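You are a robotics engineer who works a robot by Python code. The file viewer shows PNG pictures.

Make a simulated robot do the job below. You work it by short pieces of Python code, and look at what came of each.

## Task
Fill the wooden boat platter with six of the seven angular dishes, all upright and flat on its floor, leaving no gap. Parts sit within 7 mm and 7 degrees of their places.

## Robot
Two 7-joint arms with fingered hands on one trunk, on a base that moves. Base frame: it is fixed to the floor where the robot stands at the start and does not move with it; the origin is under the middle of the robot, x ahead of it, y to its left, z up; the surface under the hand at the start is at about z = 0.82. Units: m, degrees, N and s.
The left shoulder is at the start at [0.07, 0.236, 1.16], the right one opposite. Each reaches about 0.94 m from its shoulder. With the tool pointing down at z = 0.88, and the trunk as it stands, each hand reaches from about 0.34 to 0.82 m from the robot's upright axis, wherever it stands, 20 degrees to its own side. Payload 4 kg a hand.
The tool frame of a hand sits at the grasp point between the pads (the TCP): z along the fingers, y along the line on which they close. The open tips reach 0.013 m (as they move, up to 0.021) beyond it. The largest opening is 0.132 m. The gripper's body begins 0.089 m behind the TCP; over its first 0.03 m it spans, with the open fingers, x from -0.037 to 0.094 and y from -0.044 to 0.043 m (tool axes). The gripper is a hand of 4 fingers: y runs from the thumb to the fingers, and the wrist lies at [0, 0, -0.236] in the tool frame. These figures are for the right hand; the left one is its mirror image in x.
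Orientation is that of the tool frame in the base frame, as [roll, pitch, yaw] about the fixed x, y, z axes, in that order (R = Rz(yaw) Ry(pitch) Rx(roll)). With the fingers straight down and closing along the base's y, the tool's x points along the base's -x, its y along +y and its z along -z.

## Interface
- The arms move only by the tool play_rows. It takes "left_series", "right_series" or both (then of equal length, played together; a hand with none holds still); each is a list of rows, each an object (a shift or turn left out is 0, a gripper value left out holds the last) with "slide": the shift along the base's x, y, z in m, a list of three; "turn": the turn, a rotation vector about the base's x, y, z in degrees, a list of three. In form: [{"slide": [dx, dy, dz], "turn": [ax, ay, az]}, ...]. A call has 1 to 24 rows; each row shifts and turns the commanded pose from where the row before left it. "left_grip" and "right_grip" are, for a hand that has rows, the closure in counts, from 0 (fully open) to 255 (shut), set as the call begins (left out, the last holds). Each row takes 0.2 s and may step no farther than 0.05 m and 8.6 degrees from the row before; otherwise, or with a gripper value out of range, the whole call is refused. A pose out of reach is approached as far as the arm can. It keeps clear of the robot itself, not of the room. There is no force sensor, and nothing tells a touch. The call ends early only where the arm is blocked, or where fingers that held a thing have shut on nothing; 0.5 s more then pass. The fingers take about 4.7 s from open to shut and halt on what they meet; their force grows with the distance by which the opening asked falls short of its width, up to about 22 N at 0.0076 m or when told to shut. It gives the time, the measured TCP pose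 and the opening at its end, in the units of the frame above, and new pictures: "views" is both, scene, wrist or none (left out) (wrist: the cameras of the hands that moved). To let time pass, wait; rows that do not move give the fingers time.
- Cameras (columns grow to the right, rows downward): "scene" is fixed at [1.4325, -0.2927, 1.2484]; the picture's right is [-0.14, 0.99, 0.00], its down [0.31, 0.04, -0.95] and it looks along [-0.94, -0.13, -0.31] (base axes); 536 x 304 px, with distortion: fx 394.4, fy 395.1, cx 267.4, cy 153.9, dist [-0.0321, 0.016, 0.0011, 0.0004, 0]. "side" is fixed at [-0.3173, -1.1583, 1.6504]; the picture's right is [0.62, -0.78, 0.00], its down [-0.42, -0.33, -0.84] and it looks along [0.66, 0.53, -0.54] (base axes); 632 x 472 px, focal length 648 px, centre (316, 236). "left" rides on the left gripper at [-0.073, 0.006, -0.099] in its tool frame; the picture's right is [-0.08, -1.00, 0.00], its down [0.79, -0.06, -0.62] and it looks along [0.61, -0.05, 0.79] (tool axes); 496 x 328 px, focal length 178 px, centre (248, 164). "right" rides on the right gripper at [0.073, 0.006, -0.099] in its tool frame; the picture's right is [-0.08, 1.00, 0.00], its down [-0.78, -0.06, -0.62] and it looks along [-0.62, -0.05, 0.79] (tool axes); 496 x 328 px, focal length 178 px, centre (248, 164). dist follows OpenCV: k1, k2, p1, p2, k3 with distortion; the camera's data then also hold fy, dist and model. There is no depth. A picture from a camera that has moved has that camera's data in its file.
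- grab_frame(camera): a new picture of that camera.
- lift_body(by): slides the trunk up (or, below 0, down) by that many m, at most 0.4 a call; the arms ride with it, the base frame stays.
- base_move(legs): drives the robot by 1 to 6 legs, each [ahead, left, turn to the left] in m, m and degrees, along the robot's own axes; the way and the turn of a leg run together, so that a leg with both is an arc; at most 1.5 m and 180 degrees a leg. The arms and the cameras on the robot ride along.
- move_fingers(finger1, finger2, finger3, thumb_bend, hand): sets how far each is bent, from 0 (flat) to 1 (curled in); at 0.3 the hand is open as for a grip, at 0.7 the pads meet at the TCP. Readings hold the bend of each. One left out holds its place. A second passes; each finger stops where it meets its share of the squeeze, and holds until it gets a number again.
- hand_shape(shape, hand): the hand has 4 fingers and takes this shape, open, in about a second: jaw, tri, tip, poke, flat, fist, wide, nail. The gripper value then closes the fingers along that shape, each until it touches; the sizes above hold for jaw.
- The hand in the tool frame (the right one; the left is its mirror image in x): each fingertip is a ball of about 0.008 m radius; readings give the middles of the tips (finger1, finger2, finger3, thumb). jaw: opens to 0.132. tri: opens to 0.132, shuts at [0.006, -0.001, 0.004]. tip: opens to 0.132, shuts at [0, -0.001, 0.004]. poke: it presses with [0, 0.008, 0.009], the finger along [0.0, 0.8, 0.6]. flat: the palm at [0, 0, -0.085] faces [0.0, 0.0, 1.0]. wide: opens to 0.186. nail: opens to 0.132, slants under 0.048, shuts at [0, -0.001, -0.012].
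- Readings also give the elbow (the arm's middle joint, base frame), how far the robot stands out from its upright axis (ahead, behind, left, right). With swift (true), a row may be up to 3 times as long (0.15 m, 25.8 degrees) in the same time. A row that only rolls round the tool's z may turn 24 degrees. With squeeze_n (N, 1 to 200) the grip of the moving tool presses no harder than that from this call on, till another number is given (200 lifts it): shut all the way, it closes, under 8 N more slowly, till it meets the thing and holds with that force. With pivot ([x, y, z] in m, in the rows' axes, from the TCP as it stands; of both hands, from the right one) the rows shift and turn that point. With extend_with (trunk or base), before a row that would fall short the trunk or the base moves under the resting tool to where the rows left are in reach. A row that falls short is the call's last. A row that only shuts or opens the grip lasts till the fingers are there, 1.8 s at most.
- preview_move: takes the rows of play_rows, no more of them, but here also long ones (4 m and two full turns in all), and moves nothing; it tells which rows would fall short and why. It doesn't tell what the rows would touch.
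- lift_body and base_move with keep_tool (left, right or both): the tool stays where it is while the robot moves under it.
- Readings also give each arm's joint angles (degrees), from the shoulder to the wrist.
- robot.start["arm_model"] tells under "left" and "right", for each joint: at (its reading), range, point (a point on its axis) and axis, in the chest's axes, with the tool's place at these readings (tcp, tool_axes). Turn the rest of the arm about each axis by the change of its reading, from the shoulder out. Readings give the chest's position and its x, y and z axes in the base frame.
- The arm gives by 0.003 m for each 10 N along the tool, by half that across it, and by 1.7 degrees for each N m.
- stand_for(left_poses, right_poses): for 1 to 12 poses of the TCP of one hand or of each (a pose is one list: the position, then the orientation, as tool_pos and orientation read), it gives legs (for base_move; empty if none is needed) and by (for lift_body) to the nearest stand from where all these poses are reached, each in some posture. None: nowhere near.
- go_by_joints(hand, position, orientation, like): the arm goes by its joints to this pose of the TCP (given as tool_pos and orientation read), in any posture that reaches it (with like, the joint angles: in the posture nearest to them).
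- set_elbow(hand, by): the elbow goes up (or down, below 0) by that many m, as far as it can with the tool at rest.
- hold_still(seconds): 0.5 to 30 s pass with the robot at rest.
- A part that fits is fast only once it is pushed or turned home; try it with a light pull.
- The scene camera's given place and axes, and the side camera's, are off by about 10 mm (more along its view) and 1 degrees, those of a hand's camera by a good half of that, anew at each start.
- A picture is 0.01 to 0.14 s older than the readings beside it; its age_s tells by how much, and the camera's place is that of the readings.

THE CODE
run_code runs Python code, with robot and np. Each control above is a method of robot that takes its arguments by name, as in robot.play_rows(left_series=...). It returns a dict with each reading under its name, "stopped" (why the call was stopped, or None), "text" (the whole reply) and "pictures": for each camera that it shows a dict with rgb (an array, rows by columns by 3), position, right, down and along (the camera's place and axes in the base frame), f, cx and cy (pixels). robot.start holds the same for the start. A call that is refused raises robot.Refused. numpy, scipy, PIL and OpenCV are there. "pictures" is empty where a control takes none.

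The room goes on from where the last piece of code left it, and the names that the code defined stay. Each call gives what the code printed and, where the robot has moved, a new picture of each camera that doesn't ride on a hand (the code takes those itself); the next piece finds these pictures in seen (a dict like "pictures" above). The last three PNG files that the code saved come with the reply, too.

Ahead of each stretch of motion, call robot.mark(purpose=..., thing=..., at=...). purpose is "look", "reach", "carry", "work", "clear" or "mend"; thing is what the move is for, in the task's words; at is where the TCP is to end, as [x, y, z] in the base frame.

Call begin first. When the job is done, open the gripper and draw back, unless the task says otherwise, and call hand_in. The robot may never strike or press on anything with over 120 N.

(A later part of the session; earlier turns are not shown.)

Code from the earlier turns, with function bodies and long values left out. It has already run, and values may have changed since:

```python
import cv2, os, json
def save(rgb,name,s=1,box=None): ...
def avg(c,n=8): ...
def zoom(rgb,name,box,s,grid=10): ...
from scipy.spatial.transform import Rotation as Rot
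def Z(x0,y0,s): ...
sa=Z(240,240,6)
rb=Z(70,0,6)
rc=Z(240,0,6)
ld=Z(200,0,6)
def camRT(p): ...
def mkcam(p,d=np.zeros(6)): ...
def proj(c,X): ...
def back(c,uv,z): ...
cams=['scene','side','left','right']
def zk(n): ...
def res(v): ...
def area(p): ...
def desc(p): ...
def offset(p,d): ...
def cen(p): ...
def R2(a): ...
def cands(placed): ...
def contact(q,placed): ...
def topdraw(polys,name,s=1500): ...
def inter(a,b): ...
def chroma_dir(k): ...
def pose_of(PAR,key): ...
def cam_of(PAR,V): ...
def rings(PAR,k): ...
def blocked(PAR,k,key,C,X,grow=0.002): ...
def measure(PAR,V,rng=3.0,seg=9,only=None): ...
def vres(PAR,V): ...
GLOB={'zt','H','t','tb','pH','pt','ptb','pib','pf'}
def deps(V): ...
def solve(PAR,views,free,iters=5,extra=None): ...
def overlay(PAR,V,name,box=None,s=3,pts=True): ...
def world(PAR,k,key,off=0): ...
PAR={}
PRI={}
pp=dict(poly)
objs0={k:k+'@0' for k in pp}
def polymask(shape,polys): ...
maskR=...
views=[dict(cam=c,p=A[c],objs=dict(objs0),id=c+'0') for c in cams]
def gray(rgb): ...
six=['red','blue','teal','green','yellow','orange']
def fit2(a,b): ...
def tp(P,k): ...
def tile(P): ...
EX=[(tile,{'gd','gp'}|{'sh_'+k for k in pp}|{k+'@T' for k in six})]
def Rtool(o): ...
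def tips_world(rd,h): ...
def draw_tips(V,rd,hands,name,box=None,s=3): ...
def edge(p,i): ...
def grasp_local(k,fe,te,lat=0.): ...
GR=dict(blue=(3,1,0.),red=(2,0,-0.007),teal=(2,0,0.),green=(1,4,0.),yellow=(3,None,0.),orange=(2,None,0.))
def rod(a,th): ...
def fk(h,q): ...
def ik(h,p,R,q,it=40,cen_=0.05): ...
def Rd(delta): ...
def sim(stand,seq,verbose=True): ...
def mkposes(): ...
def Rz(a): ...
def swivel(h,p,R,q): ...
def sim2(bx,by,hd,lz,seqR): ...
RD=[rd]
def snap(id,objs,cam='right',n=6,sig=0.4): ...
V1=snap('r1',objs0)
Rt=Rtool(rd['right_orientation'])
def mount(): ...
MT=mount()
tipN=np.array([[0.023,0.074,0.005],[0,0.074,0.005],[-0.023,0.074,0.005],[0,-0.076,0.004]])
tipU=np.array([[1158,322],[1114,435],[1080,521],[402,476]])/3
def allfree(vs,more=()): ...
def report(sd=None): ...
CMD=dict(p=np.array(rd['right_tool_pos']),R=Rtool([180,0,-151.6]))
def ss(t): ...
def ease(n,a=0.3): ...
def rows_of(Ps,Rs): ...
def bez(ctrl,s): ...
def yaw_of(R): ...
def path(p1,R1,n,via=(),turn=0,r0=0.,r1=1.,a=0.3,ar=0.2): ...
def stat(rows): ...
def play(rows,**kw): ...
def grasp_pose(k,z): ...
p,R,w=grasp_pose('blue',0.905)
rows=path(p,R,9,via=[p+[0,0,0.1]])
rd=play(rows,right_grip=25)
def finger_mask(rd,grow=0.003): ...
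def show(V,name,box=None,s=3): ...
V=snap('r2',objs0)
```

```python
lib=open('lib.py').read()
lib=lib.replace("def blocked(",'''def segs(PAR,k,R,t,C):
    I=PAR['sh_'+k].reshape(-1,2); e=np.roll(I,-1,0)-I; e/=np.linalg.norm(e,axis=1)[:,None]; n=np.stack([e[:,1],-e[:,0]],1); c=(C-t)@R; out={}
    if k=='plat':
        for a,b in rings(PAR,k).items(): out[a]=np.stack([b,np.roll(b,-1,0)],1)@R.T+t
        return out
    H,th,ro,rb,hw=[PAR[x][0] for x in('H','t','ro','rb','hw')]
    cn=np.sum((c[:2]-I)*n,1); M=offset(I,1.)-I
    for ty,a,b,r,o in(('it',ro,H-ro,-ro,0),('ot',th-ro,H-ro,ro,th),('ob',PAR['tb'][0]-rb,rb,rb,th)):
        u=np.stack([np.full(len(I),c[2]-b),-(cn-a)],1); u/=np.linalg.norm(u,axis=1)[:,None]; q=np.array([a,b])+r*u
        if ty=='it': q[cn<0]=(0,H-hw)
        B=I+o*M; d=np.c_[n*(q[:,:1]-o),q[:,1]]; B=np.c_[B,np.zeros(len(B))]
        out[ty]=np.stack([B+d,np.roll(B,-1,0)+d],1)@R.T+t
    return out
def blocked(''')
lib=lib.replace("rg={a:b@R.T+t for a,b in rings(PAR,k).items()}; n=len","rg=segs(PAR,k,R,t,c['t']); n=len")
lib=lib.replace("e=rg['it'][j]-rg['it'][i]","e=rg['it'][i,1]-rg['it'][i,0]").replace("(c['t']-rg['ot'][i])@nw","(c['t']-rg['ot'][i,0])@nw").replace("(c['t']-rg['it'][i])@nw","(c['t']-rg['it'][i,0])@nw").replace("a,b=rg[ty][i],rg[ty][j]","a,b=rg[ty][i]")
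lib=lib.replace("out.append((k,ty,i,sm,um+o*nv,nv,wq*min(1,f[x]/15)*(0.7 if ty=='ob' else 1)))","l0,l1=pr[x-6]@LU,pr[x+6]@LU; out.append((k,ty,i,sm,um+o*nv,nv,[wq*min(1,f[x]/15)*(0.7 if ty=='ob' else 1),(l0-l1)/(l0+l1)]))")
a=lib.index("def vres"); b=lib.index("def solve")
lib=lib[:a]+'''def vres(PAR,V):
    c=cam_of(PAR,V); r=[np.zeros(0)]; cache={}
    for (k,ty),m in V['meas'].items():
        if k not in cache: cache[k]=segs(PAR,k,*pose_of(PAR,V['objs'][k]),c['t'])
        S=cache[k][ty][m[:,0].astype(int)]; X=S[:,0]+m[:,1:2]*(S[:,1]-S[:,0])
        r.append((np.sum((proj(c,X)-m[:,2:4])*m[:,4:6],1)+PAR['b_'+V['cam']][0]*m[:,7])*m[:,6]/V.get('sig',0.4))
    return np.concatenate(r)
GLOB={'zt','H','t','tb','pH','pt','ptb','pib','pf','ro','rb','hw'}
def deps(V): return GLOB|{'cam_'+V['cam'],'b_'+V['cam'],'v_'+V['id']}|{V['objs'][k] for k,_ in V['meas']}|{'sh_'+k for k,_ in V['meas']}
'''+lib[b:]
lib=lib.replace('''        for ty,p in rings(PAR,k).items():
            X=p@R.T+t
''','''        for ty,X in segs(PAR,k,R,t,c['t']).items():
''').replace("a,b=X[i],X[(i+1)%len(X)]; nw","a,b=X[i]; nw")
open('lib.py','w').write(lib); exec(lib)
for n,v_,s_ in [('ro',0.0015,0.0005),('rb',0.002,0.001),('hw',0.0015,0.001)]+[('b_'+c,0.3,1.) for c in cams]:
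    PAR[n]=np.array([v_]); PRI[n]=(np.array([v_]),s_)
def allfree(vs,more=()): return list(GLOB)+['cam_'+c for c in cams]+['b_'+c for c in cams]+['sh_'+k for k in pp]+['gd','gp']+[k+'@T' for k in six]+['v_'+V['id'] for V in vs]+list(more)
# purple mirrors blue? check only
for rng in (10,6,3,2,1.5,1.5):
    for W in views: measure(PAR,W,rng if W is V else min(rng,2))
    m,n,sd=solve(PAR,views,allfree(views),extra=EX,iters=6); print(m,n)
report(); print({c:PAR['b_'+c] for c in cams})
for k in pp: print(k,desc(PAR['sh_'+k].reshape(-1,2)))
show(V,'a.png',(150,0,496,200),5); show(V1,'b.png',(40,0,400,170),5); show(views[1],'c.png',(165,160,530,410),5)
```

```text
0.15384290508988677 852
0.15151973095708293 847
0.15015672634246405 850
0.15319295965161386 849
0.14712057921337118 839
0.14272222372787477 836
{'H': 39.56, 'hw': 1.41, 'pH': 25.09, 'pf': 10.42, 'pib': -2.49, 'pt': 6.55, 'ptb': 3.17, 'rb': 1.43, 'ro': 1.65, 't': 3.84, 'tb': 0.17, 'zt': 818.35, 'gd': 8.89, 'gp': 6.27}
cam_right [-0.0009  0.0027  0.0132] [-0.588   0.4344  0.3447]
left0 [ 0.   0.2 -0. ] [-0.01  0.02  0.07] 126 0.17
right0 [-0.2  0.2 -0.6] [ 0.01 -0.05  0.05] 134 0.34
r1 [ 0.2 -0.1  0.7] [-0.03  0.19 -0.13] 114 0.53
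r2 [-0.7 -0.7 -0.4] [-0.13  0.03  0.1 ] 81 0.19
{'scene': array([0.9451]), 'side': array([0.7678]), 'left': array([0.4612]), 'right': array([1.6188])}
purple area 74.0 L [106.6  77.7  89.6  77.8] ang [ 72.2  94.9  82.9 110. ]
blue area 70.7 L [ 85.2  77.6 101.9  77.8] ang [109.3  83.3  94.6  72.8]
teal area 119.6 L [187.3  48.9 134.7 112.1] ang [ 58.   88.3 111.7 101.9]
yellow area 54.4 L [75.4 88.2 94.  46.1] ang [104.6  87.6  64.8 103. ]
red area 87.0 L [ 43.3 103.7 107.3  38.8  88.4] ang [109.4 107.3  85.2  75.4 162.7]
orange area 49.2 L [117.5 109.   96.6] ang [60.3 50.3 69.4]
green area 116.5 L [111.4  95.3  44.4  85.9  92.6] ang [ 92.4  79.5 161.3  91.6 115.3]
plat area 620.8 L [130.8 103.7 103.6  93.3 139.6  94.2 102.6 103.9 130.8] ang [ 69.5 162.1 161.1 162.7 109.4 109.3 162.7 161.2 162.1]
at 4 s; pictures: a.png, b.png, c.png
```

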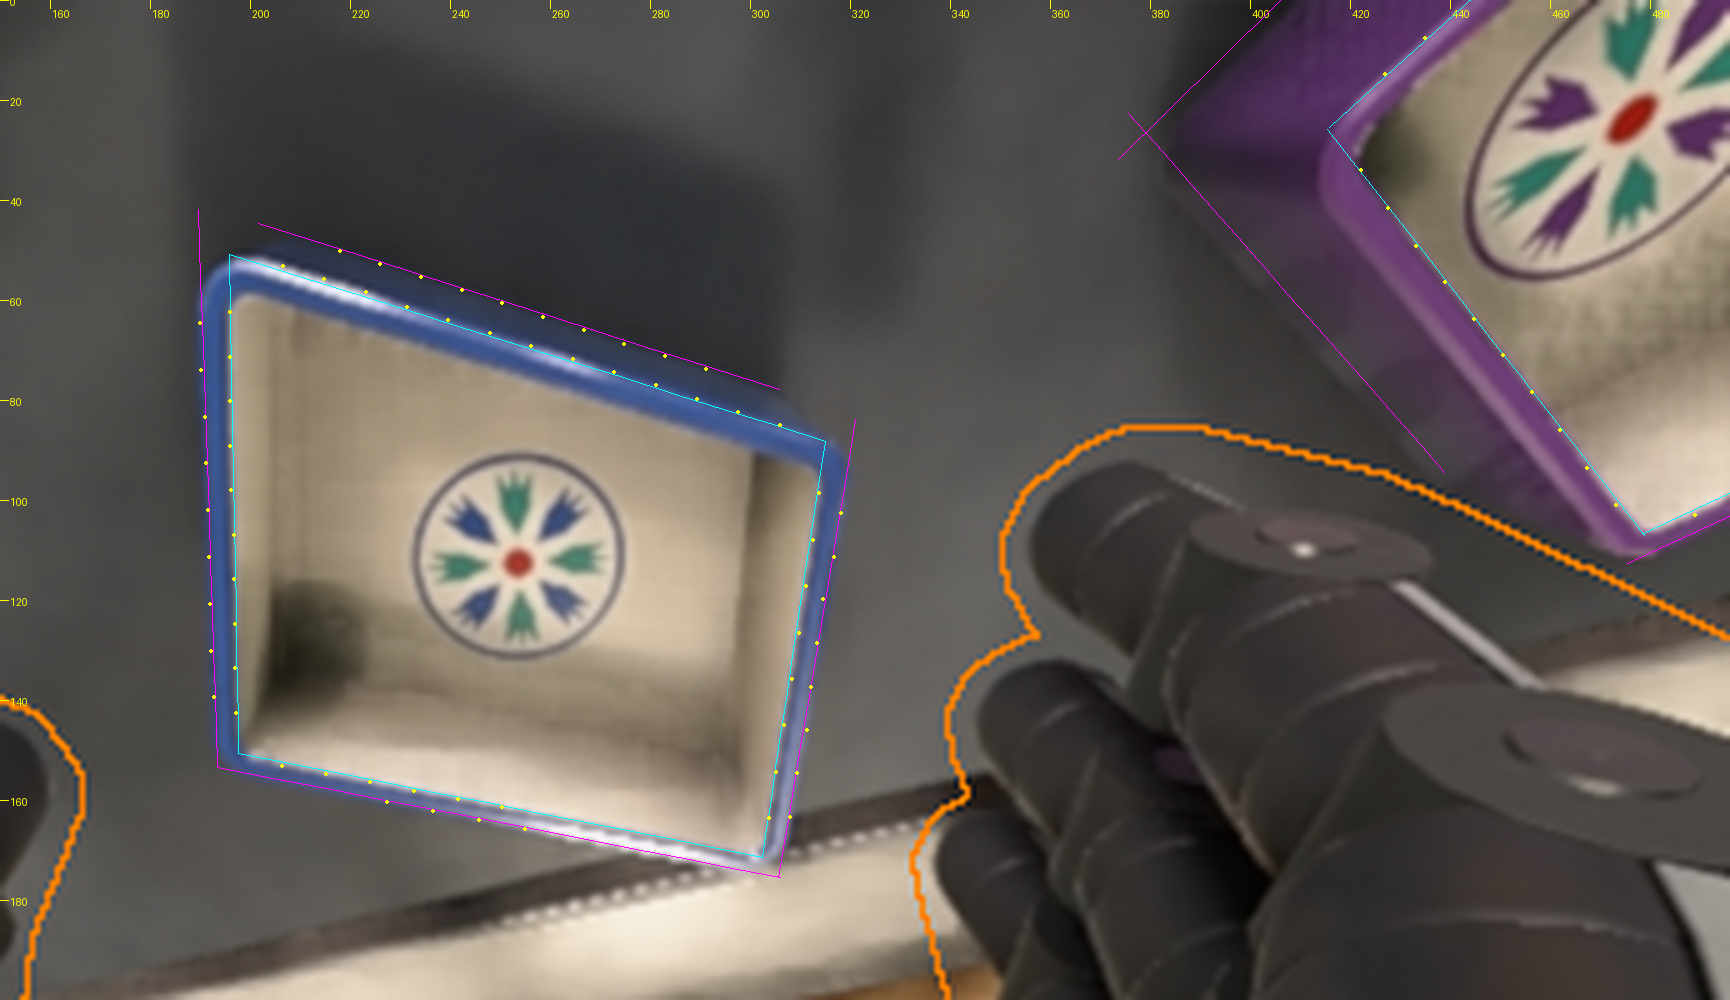

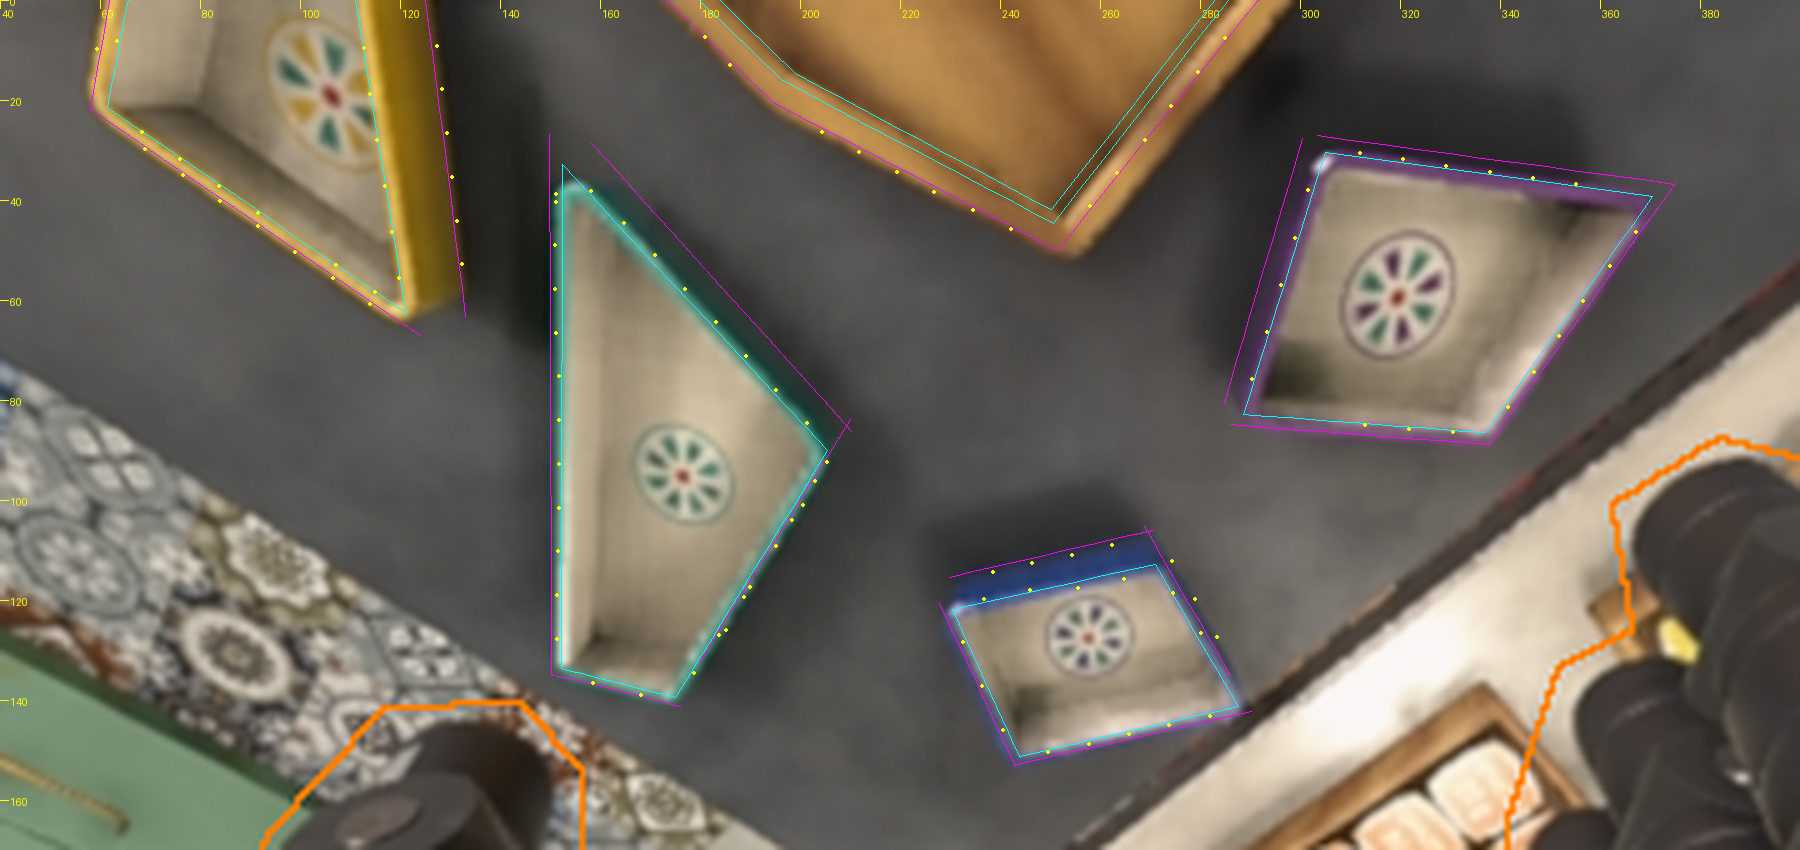

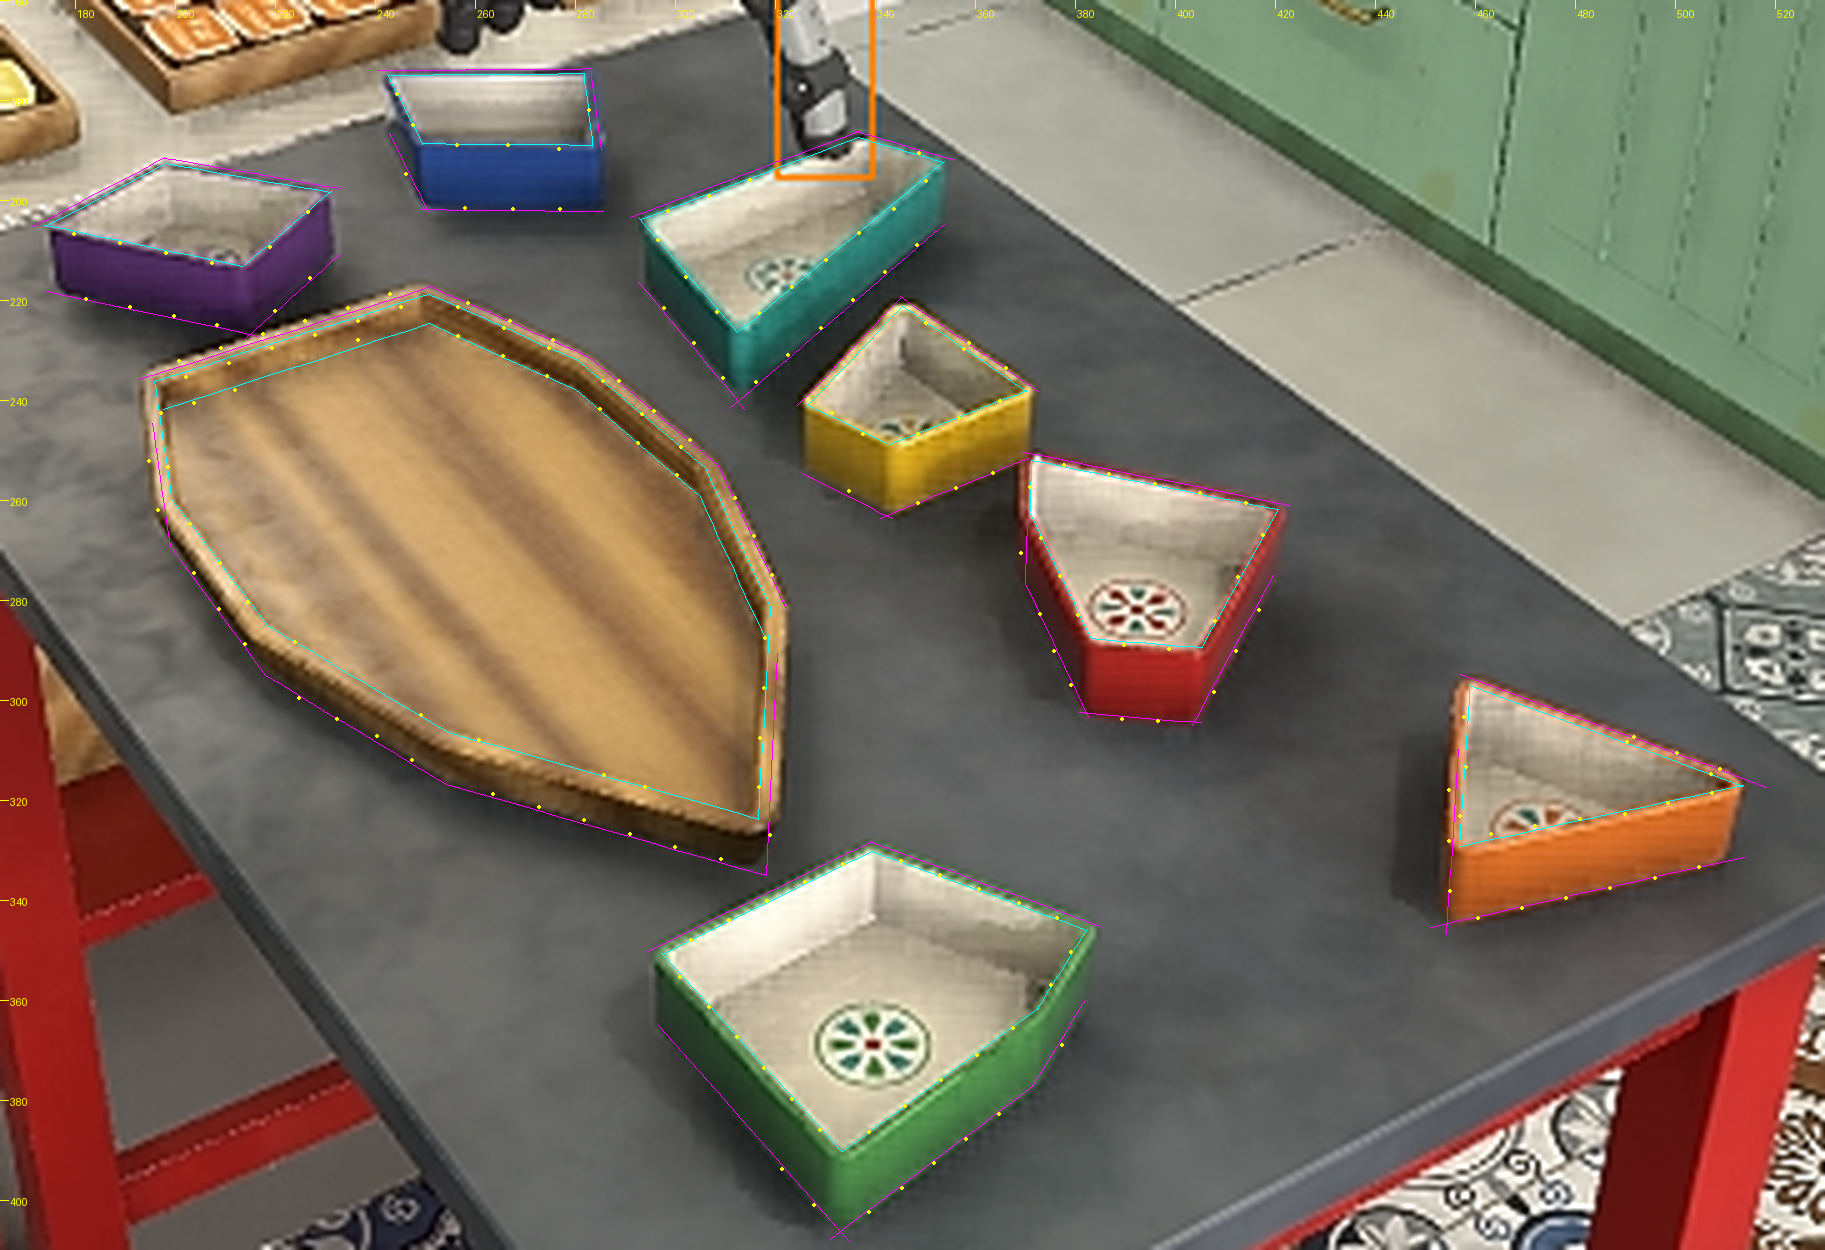

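```python
lib=open('lib.py').read()
lib=lib.replace("offs=np.arange(-rng-3,rng+3.01,0.25)","offs=np.arange(-rng-8,rng+8.01,0.25)")
lib=lib.replace("                        if idx: break\n","""                        sv=(pr.max(1)-pr.min(1))/(pr.max(1)+8); near=int(np.clip(ppm*4*4,14,30))
                        if k!='plat' and ty=='it': idx=[x for x in idx if sv[x-near:x-9].max()<(0.45 if k in('yellow','orange','red') else 0.34) and (pr[x-near:x-9,0]-pr[x-near:x-9,2]).min()>-6]
                        if k!='plat' and ty!='it': idx=[x for x in idx if sat[x+10:x+near].max()<0.25 or V.get('full')]
                        if k=='plat' and ty=='ot': idx=[x for x in idx if sat[x+10:x+16].max()<0.25]
                        if idx: break
""")
lib=lib.replace("    V['meas']={a:np.array(b) for a,b in G.items()}; return len(out)","""    V['meas']={a:np.array(b) for a,b in G.items()}; V['fl']={}
    lum=img@LU; gx=np.arange(-52,53)*0.0005; GX,GY=np.meshgrid(gx,gx); disc=np.hypot(GX,GY)[22:83,22:83]<0.015
    for k,key in V['objs'].items():
        if k=='plat' or (only and k not in only): continue
        R,t=pose_of(PAR,key); f0=np.r_[PAR['fl_'+k],PAR['fz']]
        X=(np.c_[GX.ravel(),GY.ravel(),np.zeros(GX.size)]+f0)@R.T+t
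        if ((X-c['t'])@c['R'][2]).min()<0.03: continue
        uv=proj(c,X); u=uv[len(uv)//2]
        if not(6<u[0]<W-6 and 6<u[1]<Hh-6): continue
        pa=map_coordinates(lum,[uv[:,1]-.5,uv[:,0]-.5],order=1,mode='nearest').reshape(GX.shape); pa=np.log(pa+10); pa=cv2.GaussianBlur(pa,(0,0),1)-cv2.GaussianBlur(pa,(0,0),5)
        S=np.zeros((25,25))
        for a_ in range(25):
            for b_ in range(25):
                q=pa[10+a_:71+a_,10+b_:71+b_]; q=(q-q[disc].mean())*disc; S[a_,b_]=(q*q[::-1,::-1]).sum()/((q*q).sum()+0.3)
        a_,b_=np.unravel_index(S.argmax(),S.shape)
        if S.max()<0.85 or min(a_,b_)<1 or max(a_,b_)>23: continue
        sub=lambda m,z,p:0.5*(m-p)/(m-2*z+p)
        d=np.array([b_-12+sub(*S[a_,b_-1:b_+2]),a_-12+sub(*S[a_-1:a_+2,b_]),0])*0.0005
        u=proj(c,R@(f0+d)+t)[0]; px=img[int(u[1]),int(u[0])]
        if px[0]>px[1]+8: V['fl'][k]=u
    return len(out)""")
lib=lib.replace("    return np.concatenate(r)\nGLOB={","""    for k,u in V['fl'].items():
        R,t=pose_of(PAR,V['objs'][k]); r.append((proj(c,R@np.r_[PAR['fl_'+k],PAR['fz']]+t)[0]-u)/0.3); r.append(r[-1]); r.append(r[-1])
    return np.concatenate(r)
GLOB={'fz',""")
lib=lib.replace("|{'sh_'+k for k,_ in V['meas']}","|{'sh_'+k for k,_ in V['meas']}|{'fl_'+k for k in V['fl']}|{V['objs'][k] for k in V['fl']}|{'in_'+V['cam']}")
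lib=lib.replace("    return mkcam(V['p'],d)\n","""    c=mkcam(V['p'],d)
    if 'in_'+V['cam'] in PAR:
        a=PAR['in_'+V['cam']]; c['f']*=1+a[0]; c['fy']*=1+a[0]; c['dist']=np.array([a[1],0,0,0,0]); c['cx']+=a[2]*178; c['cy']+=a[3]*178
    return c
""")
lib=lib.replace("    im.save(name)\ndef world","""        for k,u in V.get('fl',{}).items():
            x,y=T(u); d.ellipse([x-2,y-2,x+2,y+2],fill=(255,255,0)); R,t=pose_of(PAR,V['objs'][k]); x,y=T(proj(c,R@np.r_[PAR['fl_'+k],PAR['fz']]+t)[0]); d.ellipse([x-5,y-5,x+5,y+5],outline=(0,255,255))
    im.save(name)
def world""")
open('lib.py','w').write(lib); exec(lib)
PAR['fz']=np.array([0.005]); PRI['fz']=(PAR['fz'].copy(),0.003)
f0=dict(green=(1,sa(597,773)),red=(1,sa(914,251)),teal=(3,rc(443,1058)),yellow=(3,rb(1183,941)),purple=(2,ld(546,100)),blue=(5,(761/3,338/3)),orange=(1,sa(1398,516)))
for k,(i,u) in f0.items(): PAR['fl_'+k]=back(cam_of(PAR,views[i]),u,0.825)[0,:2]-PAR[k+'@0'][:2]; PRI['fl_'+k]=(PAR['fl_'+k].copy(),0.004); print(k,PAR['fl_'+k])
PAR['in_right']=np.zeros(4); PRI['in_right']=(np.zeros(4),np.array([0.02,0.02,0.01,0.01]))
def allfree(vs,more=()): return list(GLOB)+['in_right']+['cam_'+c for c in cams]+['b_'+c for c in cams]+['sh_'+k for k in pp]+['fl_'+k for k in pp]+['gd','gp']+[k+'@T' for k in six]+['v_'+V['id'] for V in vs]+list(more)
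for rng in (10,8,5,3,2,1.5):
    for W in views: measure(PAR,W,rng if W is V else min(rng,3 if W['cam']=='right' else 2))
    m,n,sd=solve(PAR,views,allfree(views),extra=EX,iters=6); print(m,n)
report(); print({c:PAR['b_'+c] for c in cams},PAR['in_right'],sd['in_right'],[list(W['fl']) for W in views])
for k in pp: print(k,desc(PAR['sh_'+k].reshape(-1,2)))
show(V,'a.png',(150,0,496,200),5); show(V1,'b.png',(40,0,400,170),5); show(views[3],'c.png',(70,0,496,220),4)
```

```text
green [-0.0004  0.0015]
red [0.0027 0.0028]
teal [-0.0008  0.0019]
yellow [0.002  0.0021]
purple [-0.0011 -0.0001]
blue [-0.0004  0.003 ]
orange [0.0029 0.0029]
0.139091619008142 911
0.12495089036871716 923
0.1273595254780422 922
0.1241064650738617 923
0.12011360395497761 911
0.11143270041052306 899
{'H': 38.68, 'fz': 6.22, 'hw': 0.93, 'pH': 24.84, 'pf': 10.47, 'pib': -2.26, 'pt': 6.93, 'ptb': 2.53, 'rb': 2.47, 'ro': 1.84, 't': 4.01, 'tb': 1.89, 'zt': 818.94, 'gd': 12.02, 'gp': 5.51}
cam_right [-0.0015  0.0026  0.0131] [-0.5341  0.2307  0.282 ]
left0 [-0.2  0.1 -0. ] [ 0.01 -0.02  0.04] 134 0.2
right0 [-0.1  0.4  0. ] [ 0.01  0.09 -0.01] 147 0.29
r1 [-0.7  0.1 -0.1] [-0.05 -0.03 -0.02] 144 0.29
r2 [-0.1 -1.1 -0.4] [-0.09  0.    0.06] 84 0.19
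{'scene': array([0.736]), 'side': array([0.7367]), 'left': array([0.1318]), 'right': array([1.607])} [-0.0022 -0.0015  0.002   0.0027] [0.0034 0.0015 0.0021 0.0036] [[], ['red', 'green'], ['purple'], ['yellow', 'red'], ['purple', 'blue', 'teal', 'yellow'], ['purple', 'blue']]
purple area 68.9 L [103.9  74.4  86.7  74.8] ang [ 71.4  95.1  82.8 110.7]
blue area 67.1 L [ 86.   73.4 101.9  73.5] ang [109.3  83.4  94.6  72.7]
teal area 113.0 L [184.6  45.  136.8 106.3] ang [ 59.5  87.6 112.3 100.6]
yellow area 53.3 L [73.2 87.4 92.1 47.4] ang [104.9  87.9  65.3 101.9]
red area 86.4 L [ 41.5 104.4 107.5  35.8  92.6] ang [109.5 107.3  85.2  75.1 162.9]
orange area 48.6 L [116.4 109.5  95.3] ang [61.3 49.8 68.9]
green area 115.5 L [111.1  94.4  44.2  84.9  93.1] ang [ 92.   79.5 161.4  92.2 114.8]
plat area 622.3 L [131.7 104.9 101.2  97.8 135.5  98.4 100.5 105.2 131.5] ang [ 68.9 162.  161.3 162.8 109.4 109.4 162.8 161.3 162. ]
at 4 s; pictures: a.png, b.png, c.png
```

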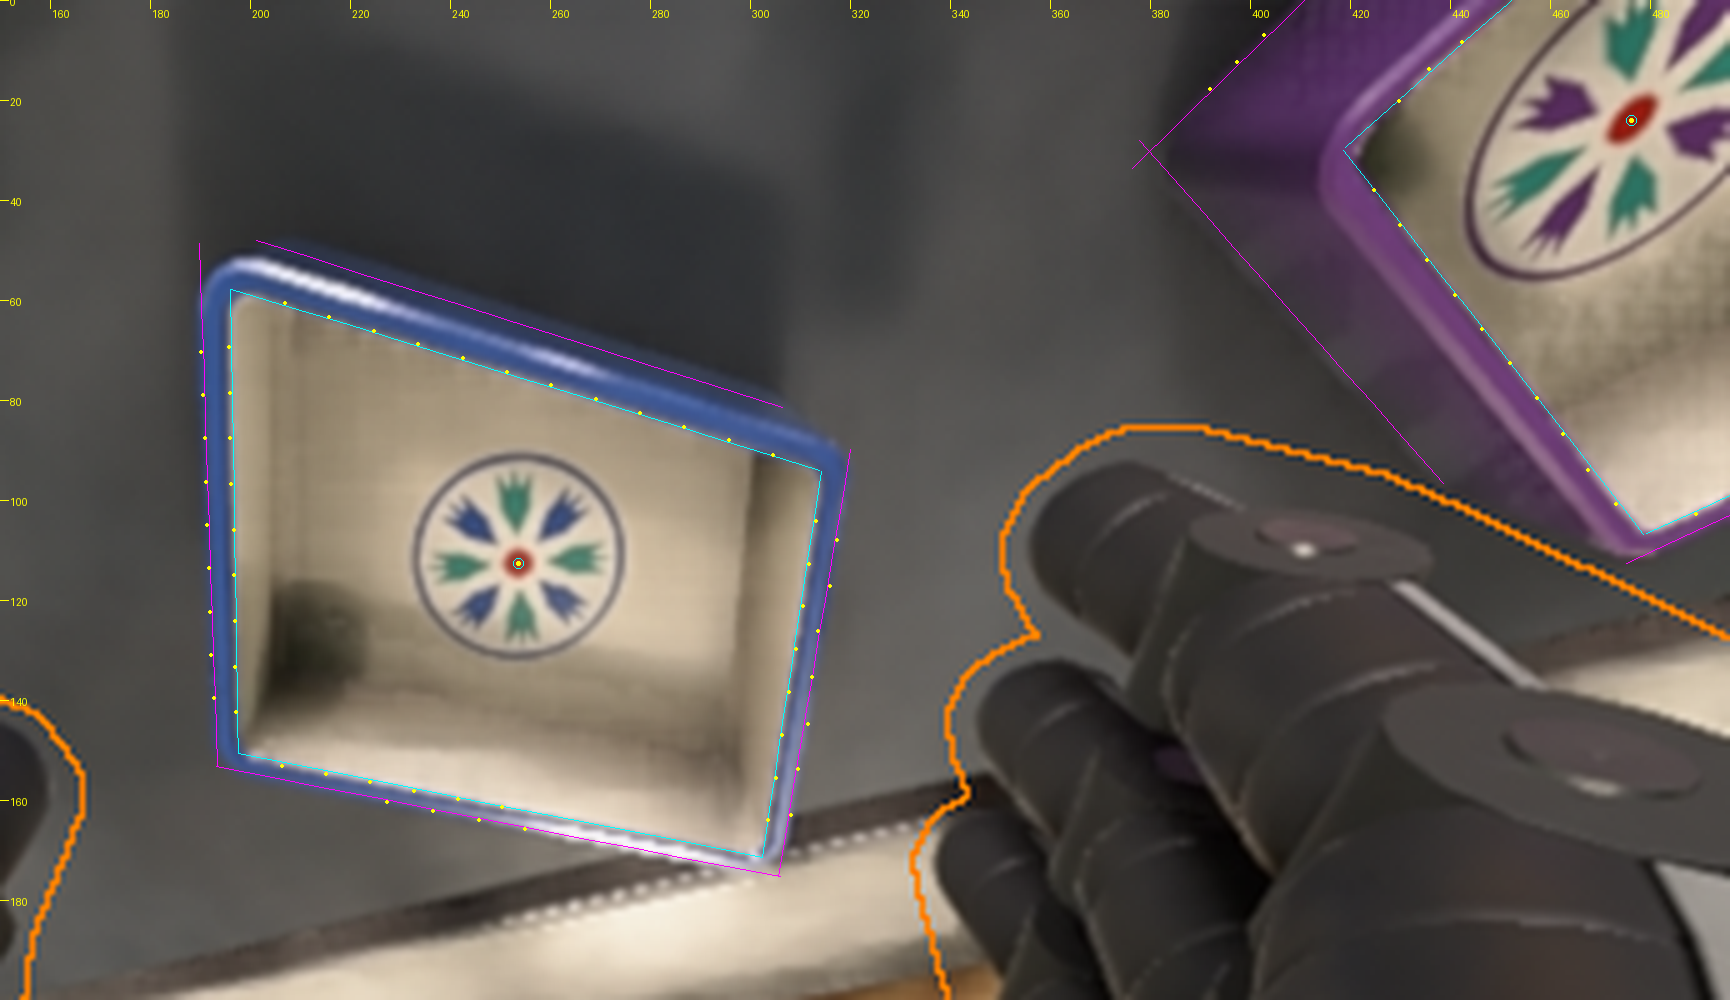

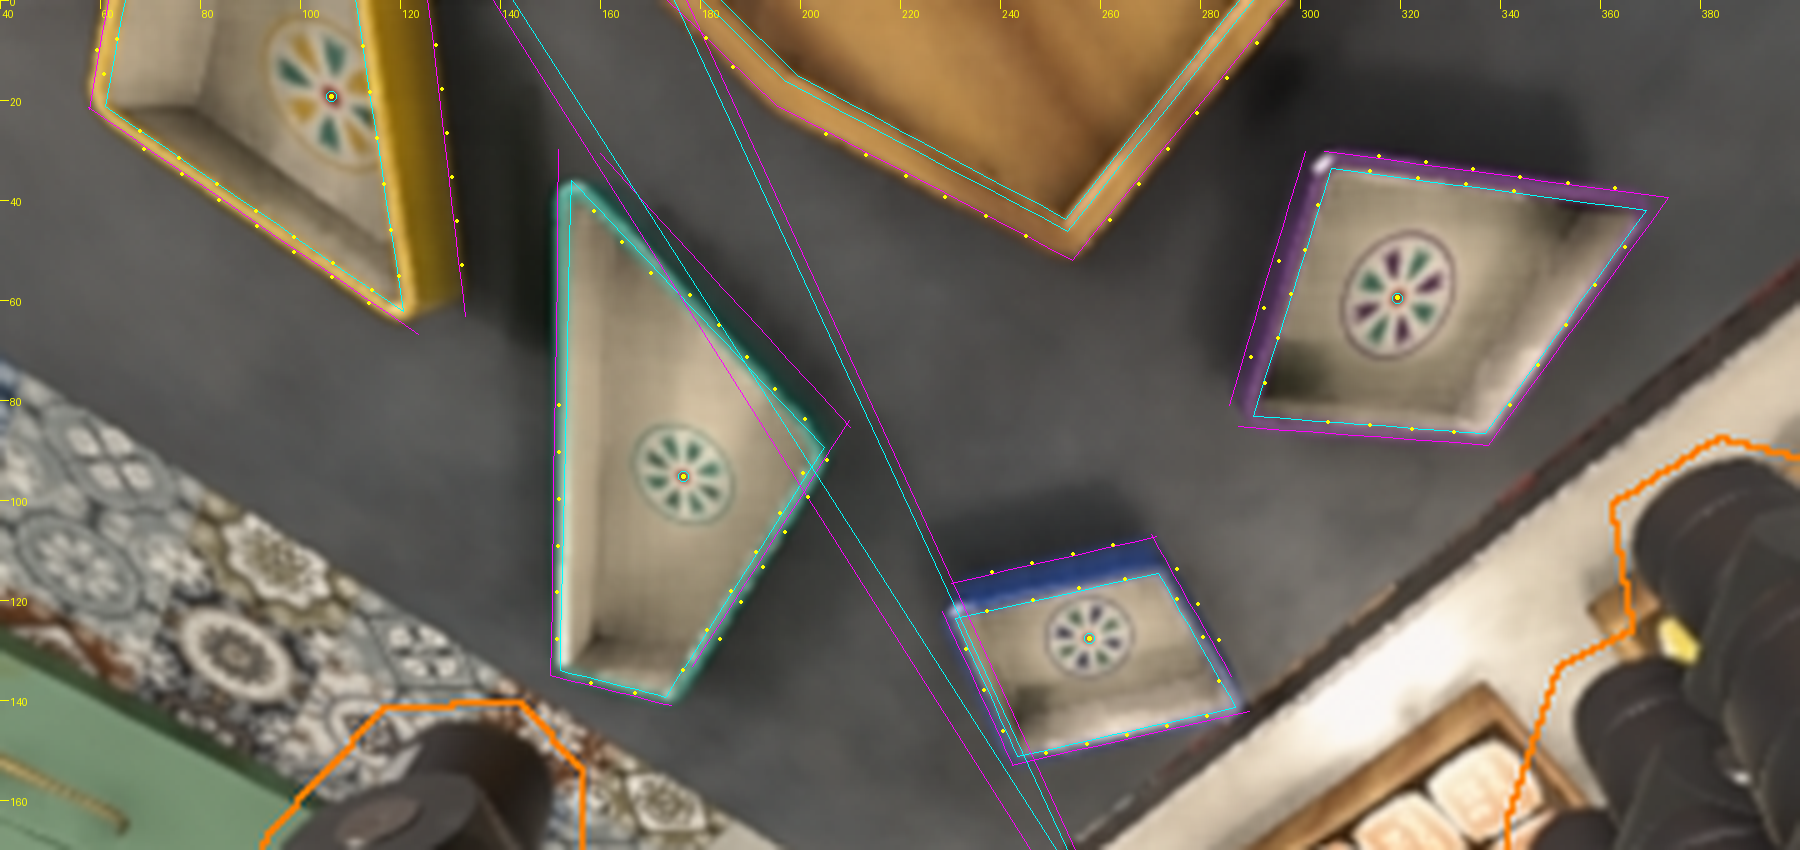

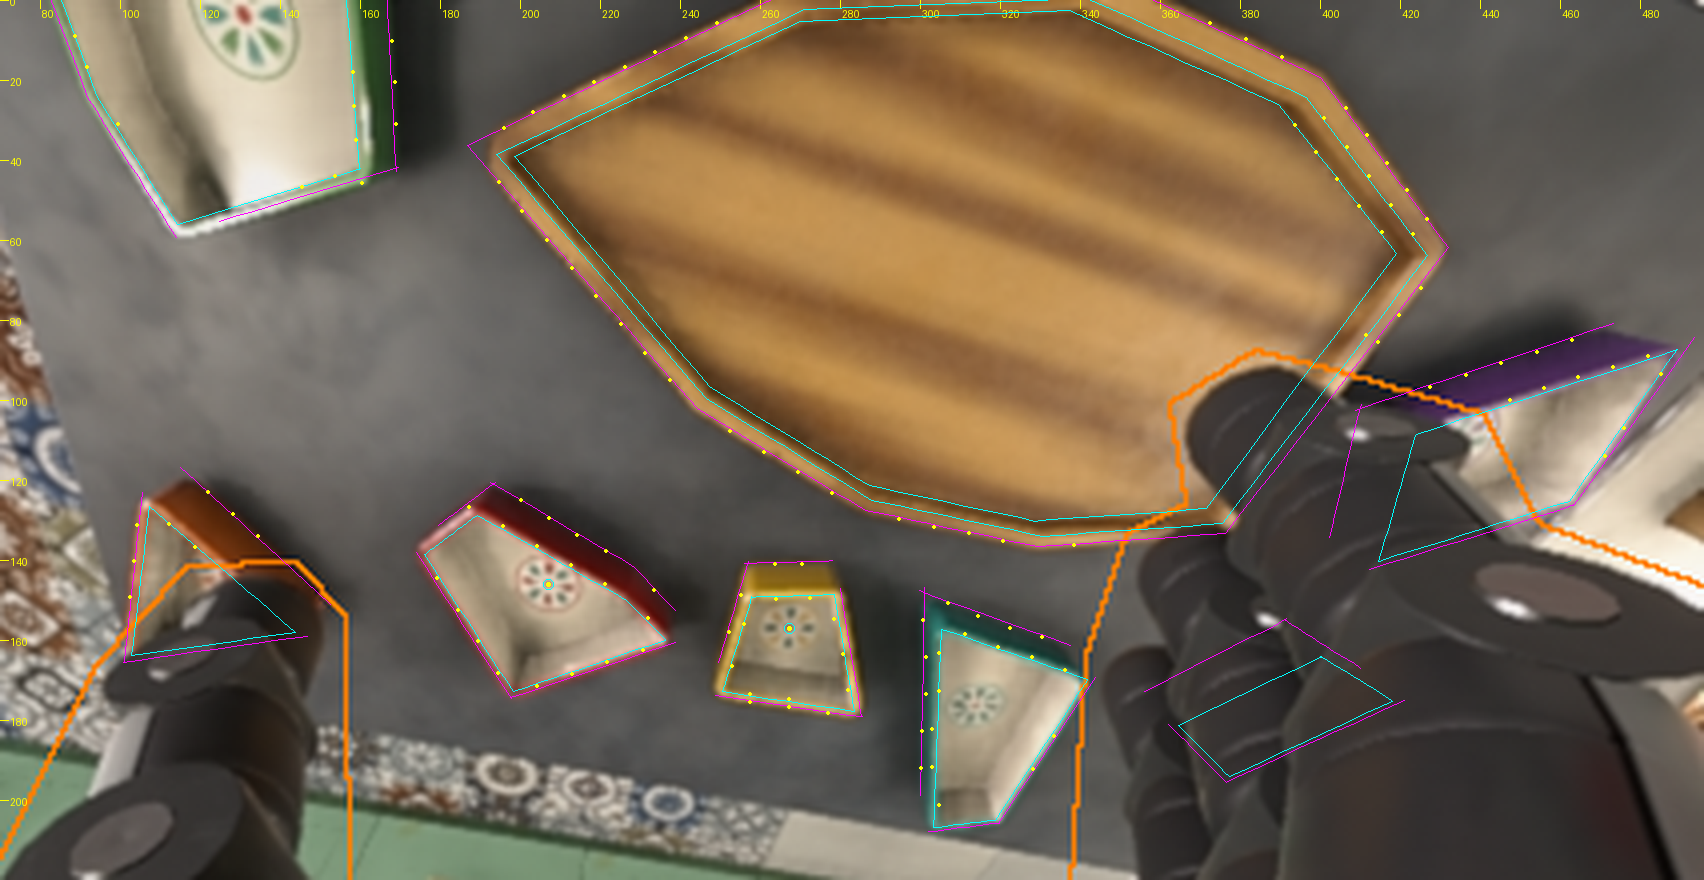

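```python
del PAR['in_right']
def mirror(P):
    a=P['sh_blue'].reshape(-1,2); b=P['sh_purple'].reshape(-1,2)[[3,2,1,0]]
    return np.array([np.linalg.norm(a[i]-a[j])-np.linalg.norm(b[i]-b[j]) for i in range(4) for j in range(i)])/0.001
EX.append((mirror,{'sh_blue','sh_purple'}))
EX.append((lambda P:(P['gp']+P['pib']-P['gd']/2-0.0003)/0.0006,{'gp','gd','pib'}))
for W in views[:5]: W['sig']=0.5
def refit(rngs=(1.5,),more=(),big=None):
    global MT,sd
    MT=mount()
    for rng in rngs:
        for W in views: measure(PAR,W,rng if (big is None or any(W is x for x in big)) else 1.5)
        m,n,sd=solve(PAR,views,allfree(views,list(more)+DYN),extra=EX,iters=4)
    print(m,n)
DYN=[]
refit((2,1.5)); report()
def tool_of(V):
    c=mkcam(V['p'],PAR['v_'+V['id']]); Rm,tm=camRT(MT); Rt=c['R'].T@Rm; return c['t']-Rt@tm,Rt
def sync(V):
    p,R=tool_of(V); print('true-cmd',np.round((p-CMD['p'])*1000,1),np.round(Rot.from_matrix(R@CMD['R'].T).as_rotvec(degrees=True),2)); CMD['p'],CMD['R']=p,R
def grasp_local(k,fe,te,lat=0.):
    I=PAR['sh_'+k].reshape(-1,2); O=offset(I,0.004); a,b,e,n=edge(O,fe)
    if te is None:
        c=(a+b)/2+lat*e-0.002*n; return c,np.degrees(np.arctan2(n[1],n[0])),0.004,((c-cen(I))@e,(c-cen(I))@n)
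    a2,b2,e2,n2=edge(O,te); o=cen(I)+lat*e; s1=(a-o)@n; s2=((a2-o)@n2)/(n@n2)
    pf,pt=o+s1*n,o+s2*n
    return (pf+pt)/2,np.degrees(np.arctan2(n[1],n[0])),s1-s2,((pf-a)@e,(b-pf)@e,(pt-a2)@e2,(b2-pt)@e2)
sync(V)
top=PAR['zt'][0]+PAR['H'][0]
print(top,grasp_local('blue',*GR['blue']))
p,R,w=grasp_pose('blue',top-0.007); print(p,w)
rows=path(p,R,4,via=[p+[0,0,0.03]],r1=0.75); stat(rows)
rd=play(rows)
rd=play([dict(slide=[0,0,0])],right_grip=75,squeeze_n=12)
PAR['blue@g']=np.r_[PAR['blue@0'],PAR['zt'],0,0]
V=snap('r3',dict(objs0,blue='blue@g')); V['mask']=finger_mask(rd)
show(V,'a.png'); zoom(avg('scene',4)['rgb'],'b.png',(330,150,470,290),8)
```

```text
0.0960724953986774 893
{'H': 38.5, 'fz': 6.26, 'hw': 0.93, 'pH': 24.53, 'pf': 9.94, 'pib': -2.06, 'pt': 6.96, 'ptb': 2.7, 'rb': 2.39, 'ro': 1.8, 't': 4.03, 'tb': 1.97, 'zt': 819.04, 'gd': 10.22, 'gp': 6.95}
cam_right [-0.0016  0.0025  0.0127] [-0.6019  0.2897  0.291 ]
left0 [-0.2  0.  -0. ] [ 0.01 -0.02  0.04] 135 0.15
right0 [-0.3  0.3 -0.2] [-0.    0.07 -0.04] 148 0.25
r1 [-0.6 -0.2  0.2] [-0.06  0.    0.01] 140 0.21
r2 [-0.1 -1.  -0.6] [-0.09  0.02  0.09] 84 0.17
true-cmd [-2.3 -3.5 -2.8] [-0.28  0.28  0.25]
0.8575396824391469 (array([0.0027, 0.005 ]), np.float64(146.75964792755087), np.float64(0.10211611548342692), (np.float64(0.05221985640627917), np.float64(0.029937114285585167), np.float64(0.06256001060479158), np.float64(0.019386103179572536)))
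[ 0.7461 -0.1405  0.8505] 0.10211611548342692
4 rows; max 0.0184 0.26
t 5.8 stopped None pos [0.7467, -0.1376, 0.8537] [179.9, 0.4, -123.3] read-cmd mm [0.6 2.9 3.2] deg [ 0.39 -0.14 -0.06]
 gap 0.1176 bend [0.34, 0.34, 0.34, 0.34] tips [[0.0228, 0.0685, 0.0049], [-0.0001, 0.0678, 0.0052], [-0.023, 0.0679, 0.0049], [0.0005, -0.0689, 0.0038]] q [-55.9, 139.2, 21.7, 76.7, -50.5, 33.8, 4.6] chest [0.006, -0.0008, 1.1591]
t 7.9 stopped None pos [0.7469, -0.1375, 0.8562] [179.9, 0.5, -123.2] read-cmd mm [0.8 3.  5.7] deg [ 0.47 -0.19  0.04]
 gap 0.0989 bend [0.4, 0.4, 0.4, 0.4] tips [[0.0228, 0.0572, 0.0063], [0.0, 0.0563, 0.0055], [-0.0222, 0.0568, 0.0057], [0.0003, -0.0591, 0.0038]] q [-55.5, 139.1, 21.7, 77.2, -50.6, 33.6, 4.7] chest [0.0062, -0.0009, 1.1591]
at 8 s; pictures: scene, side, a.png, b.png
```

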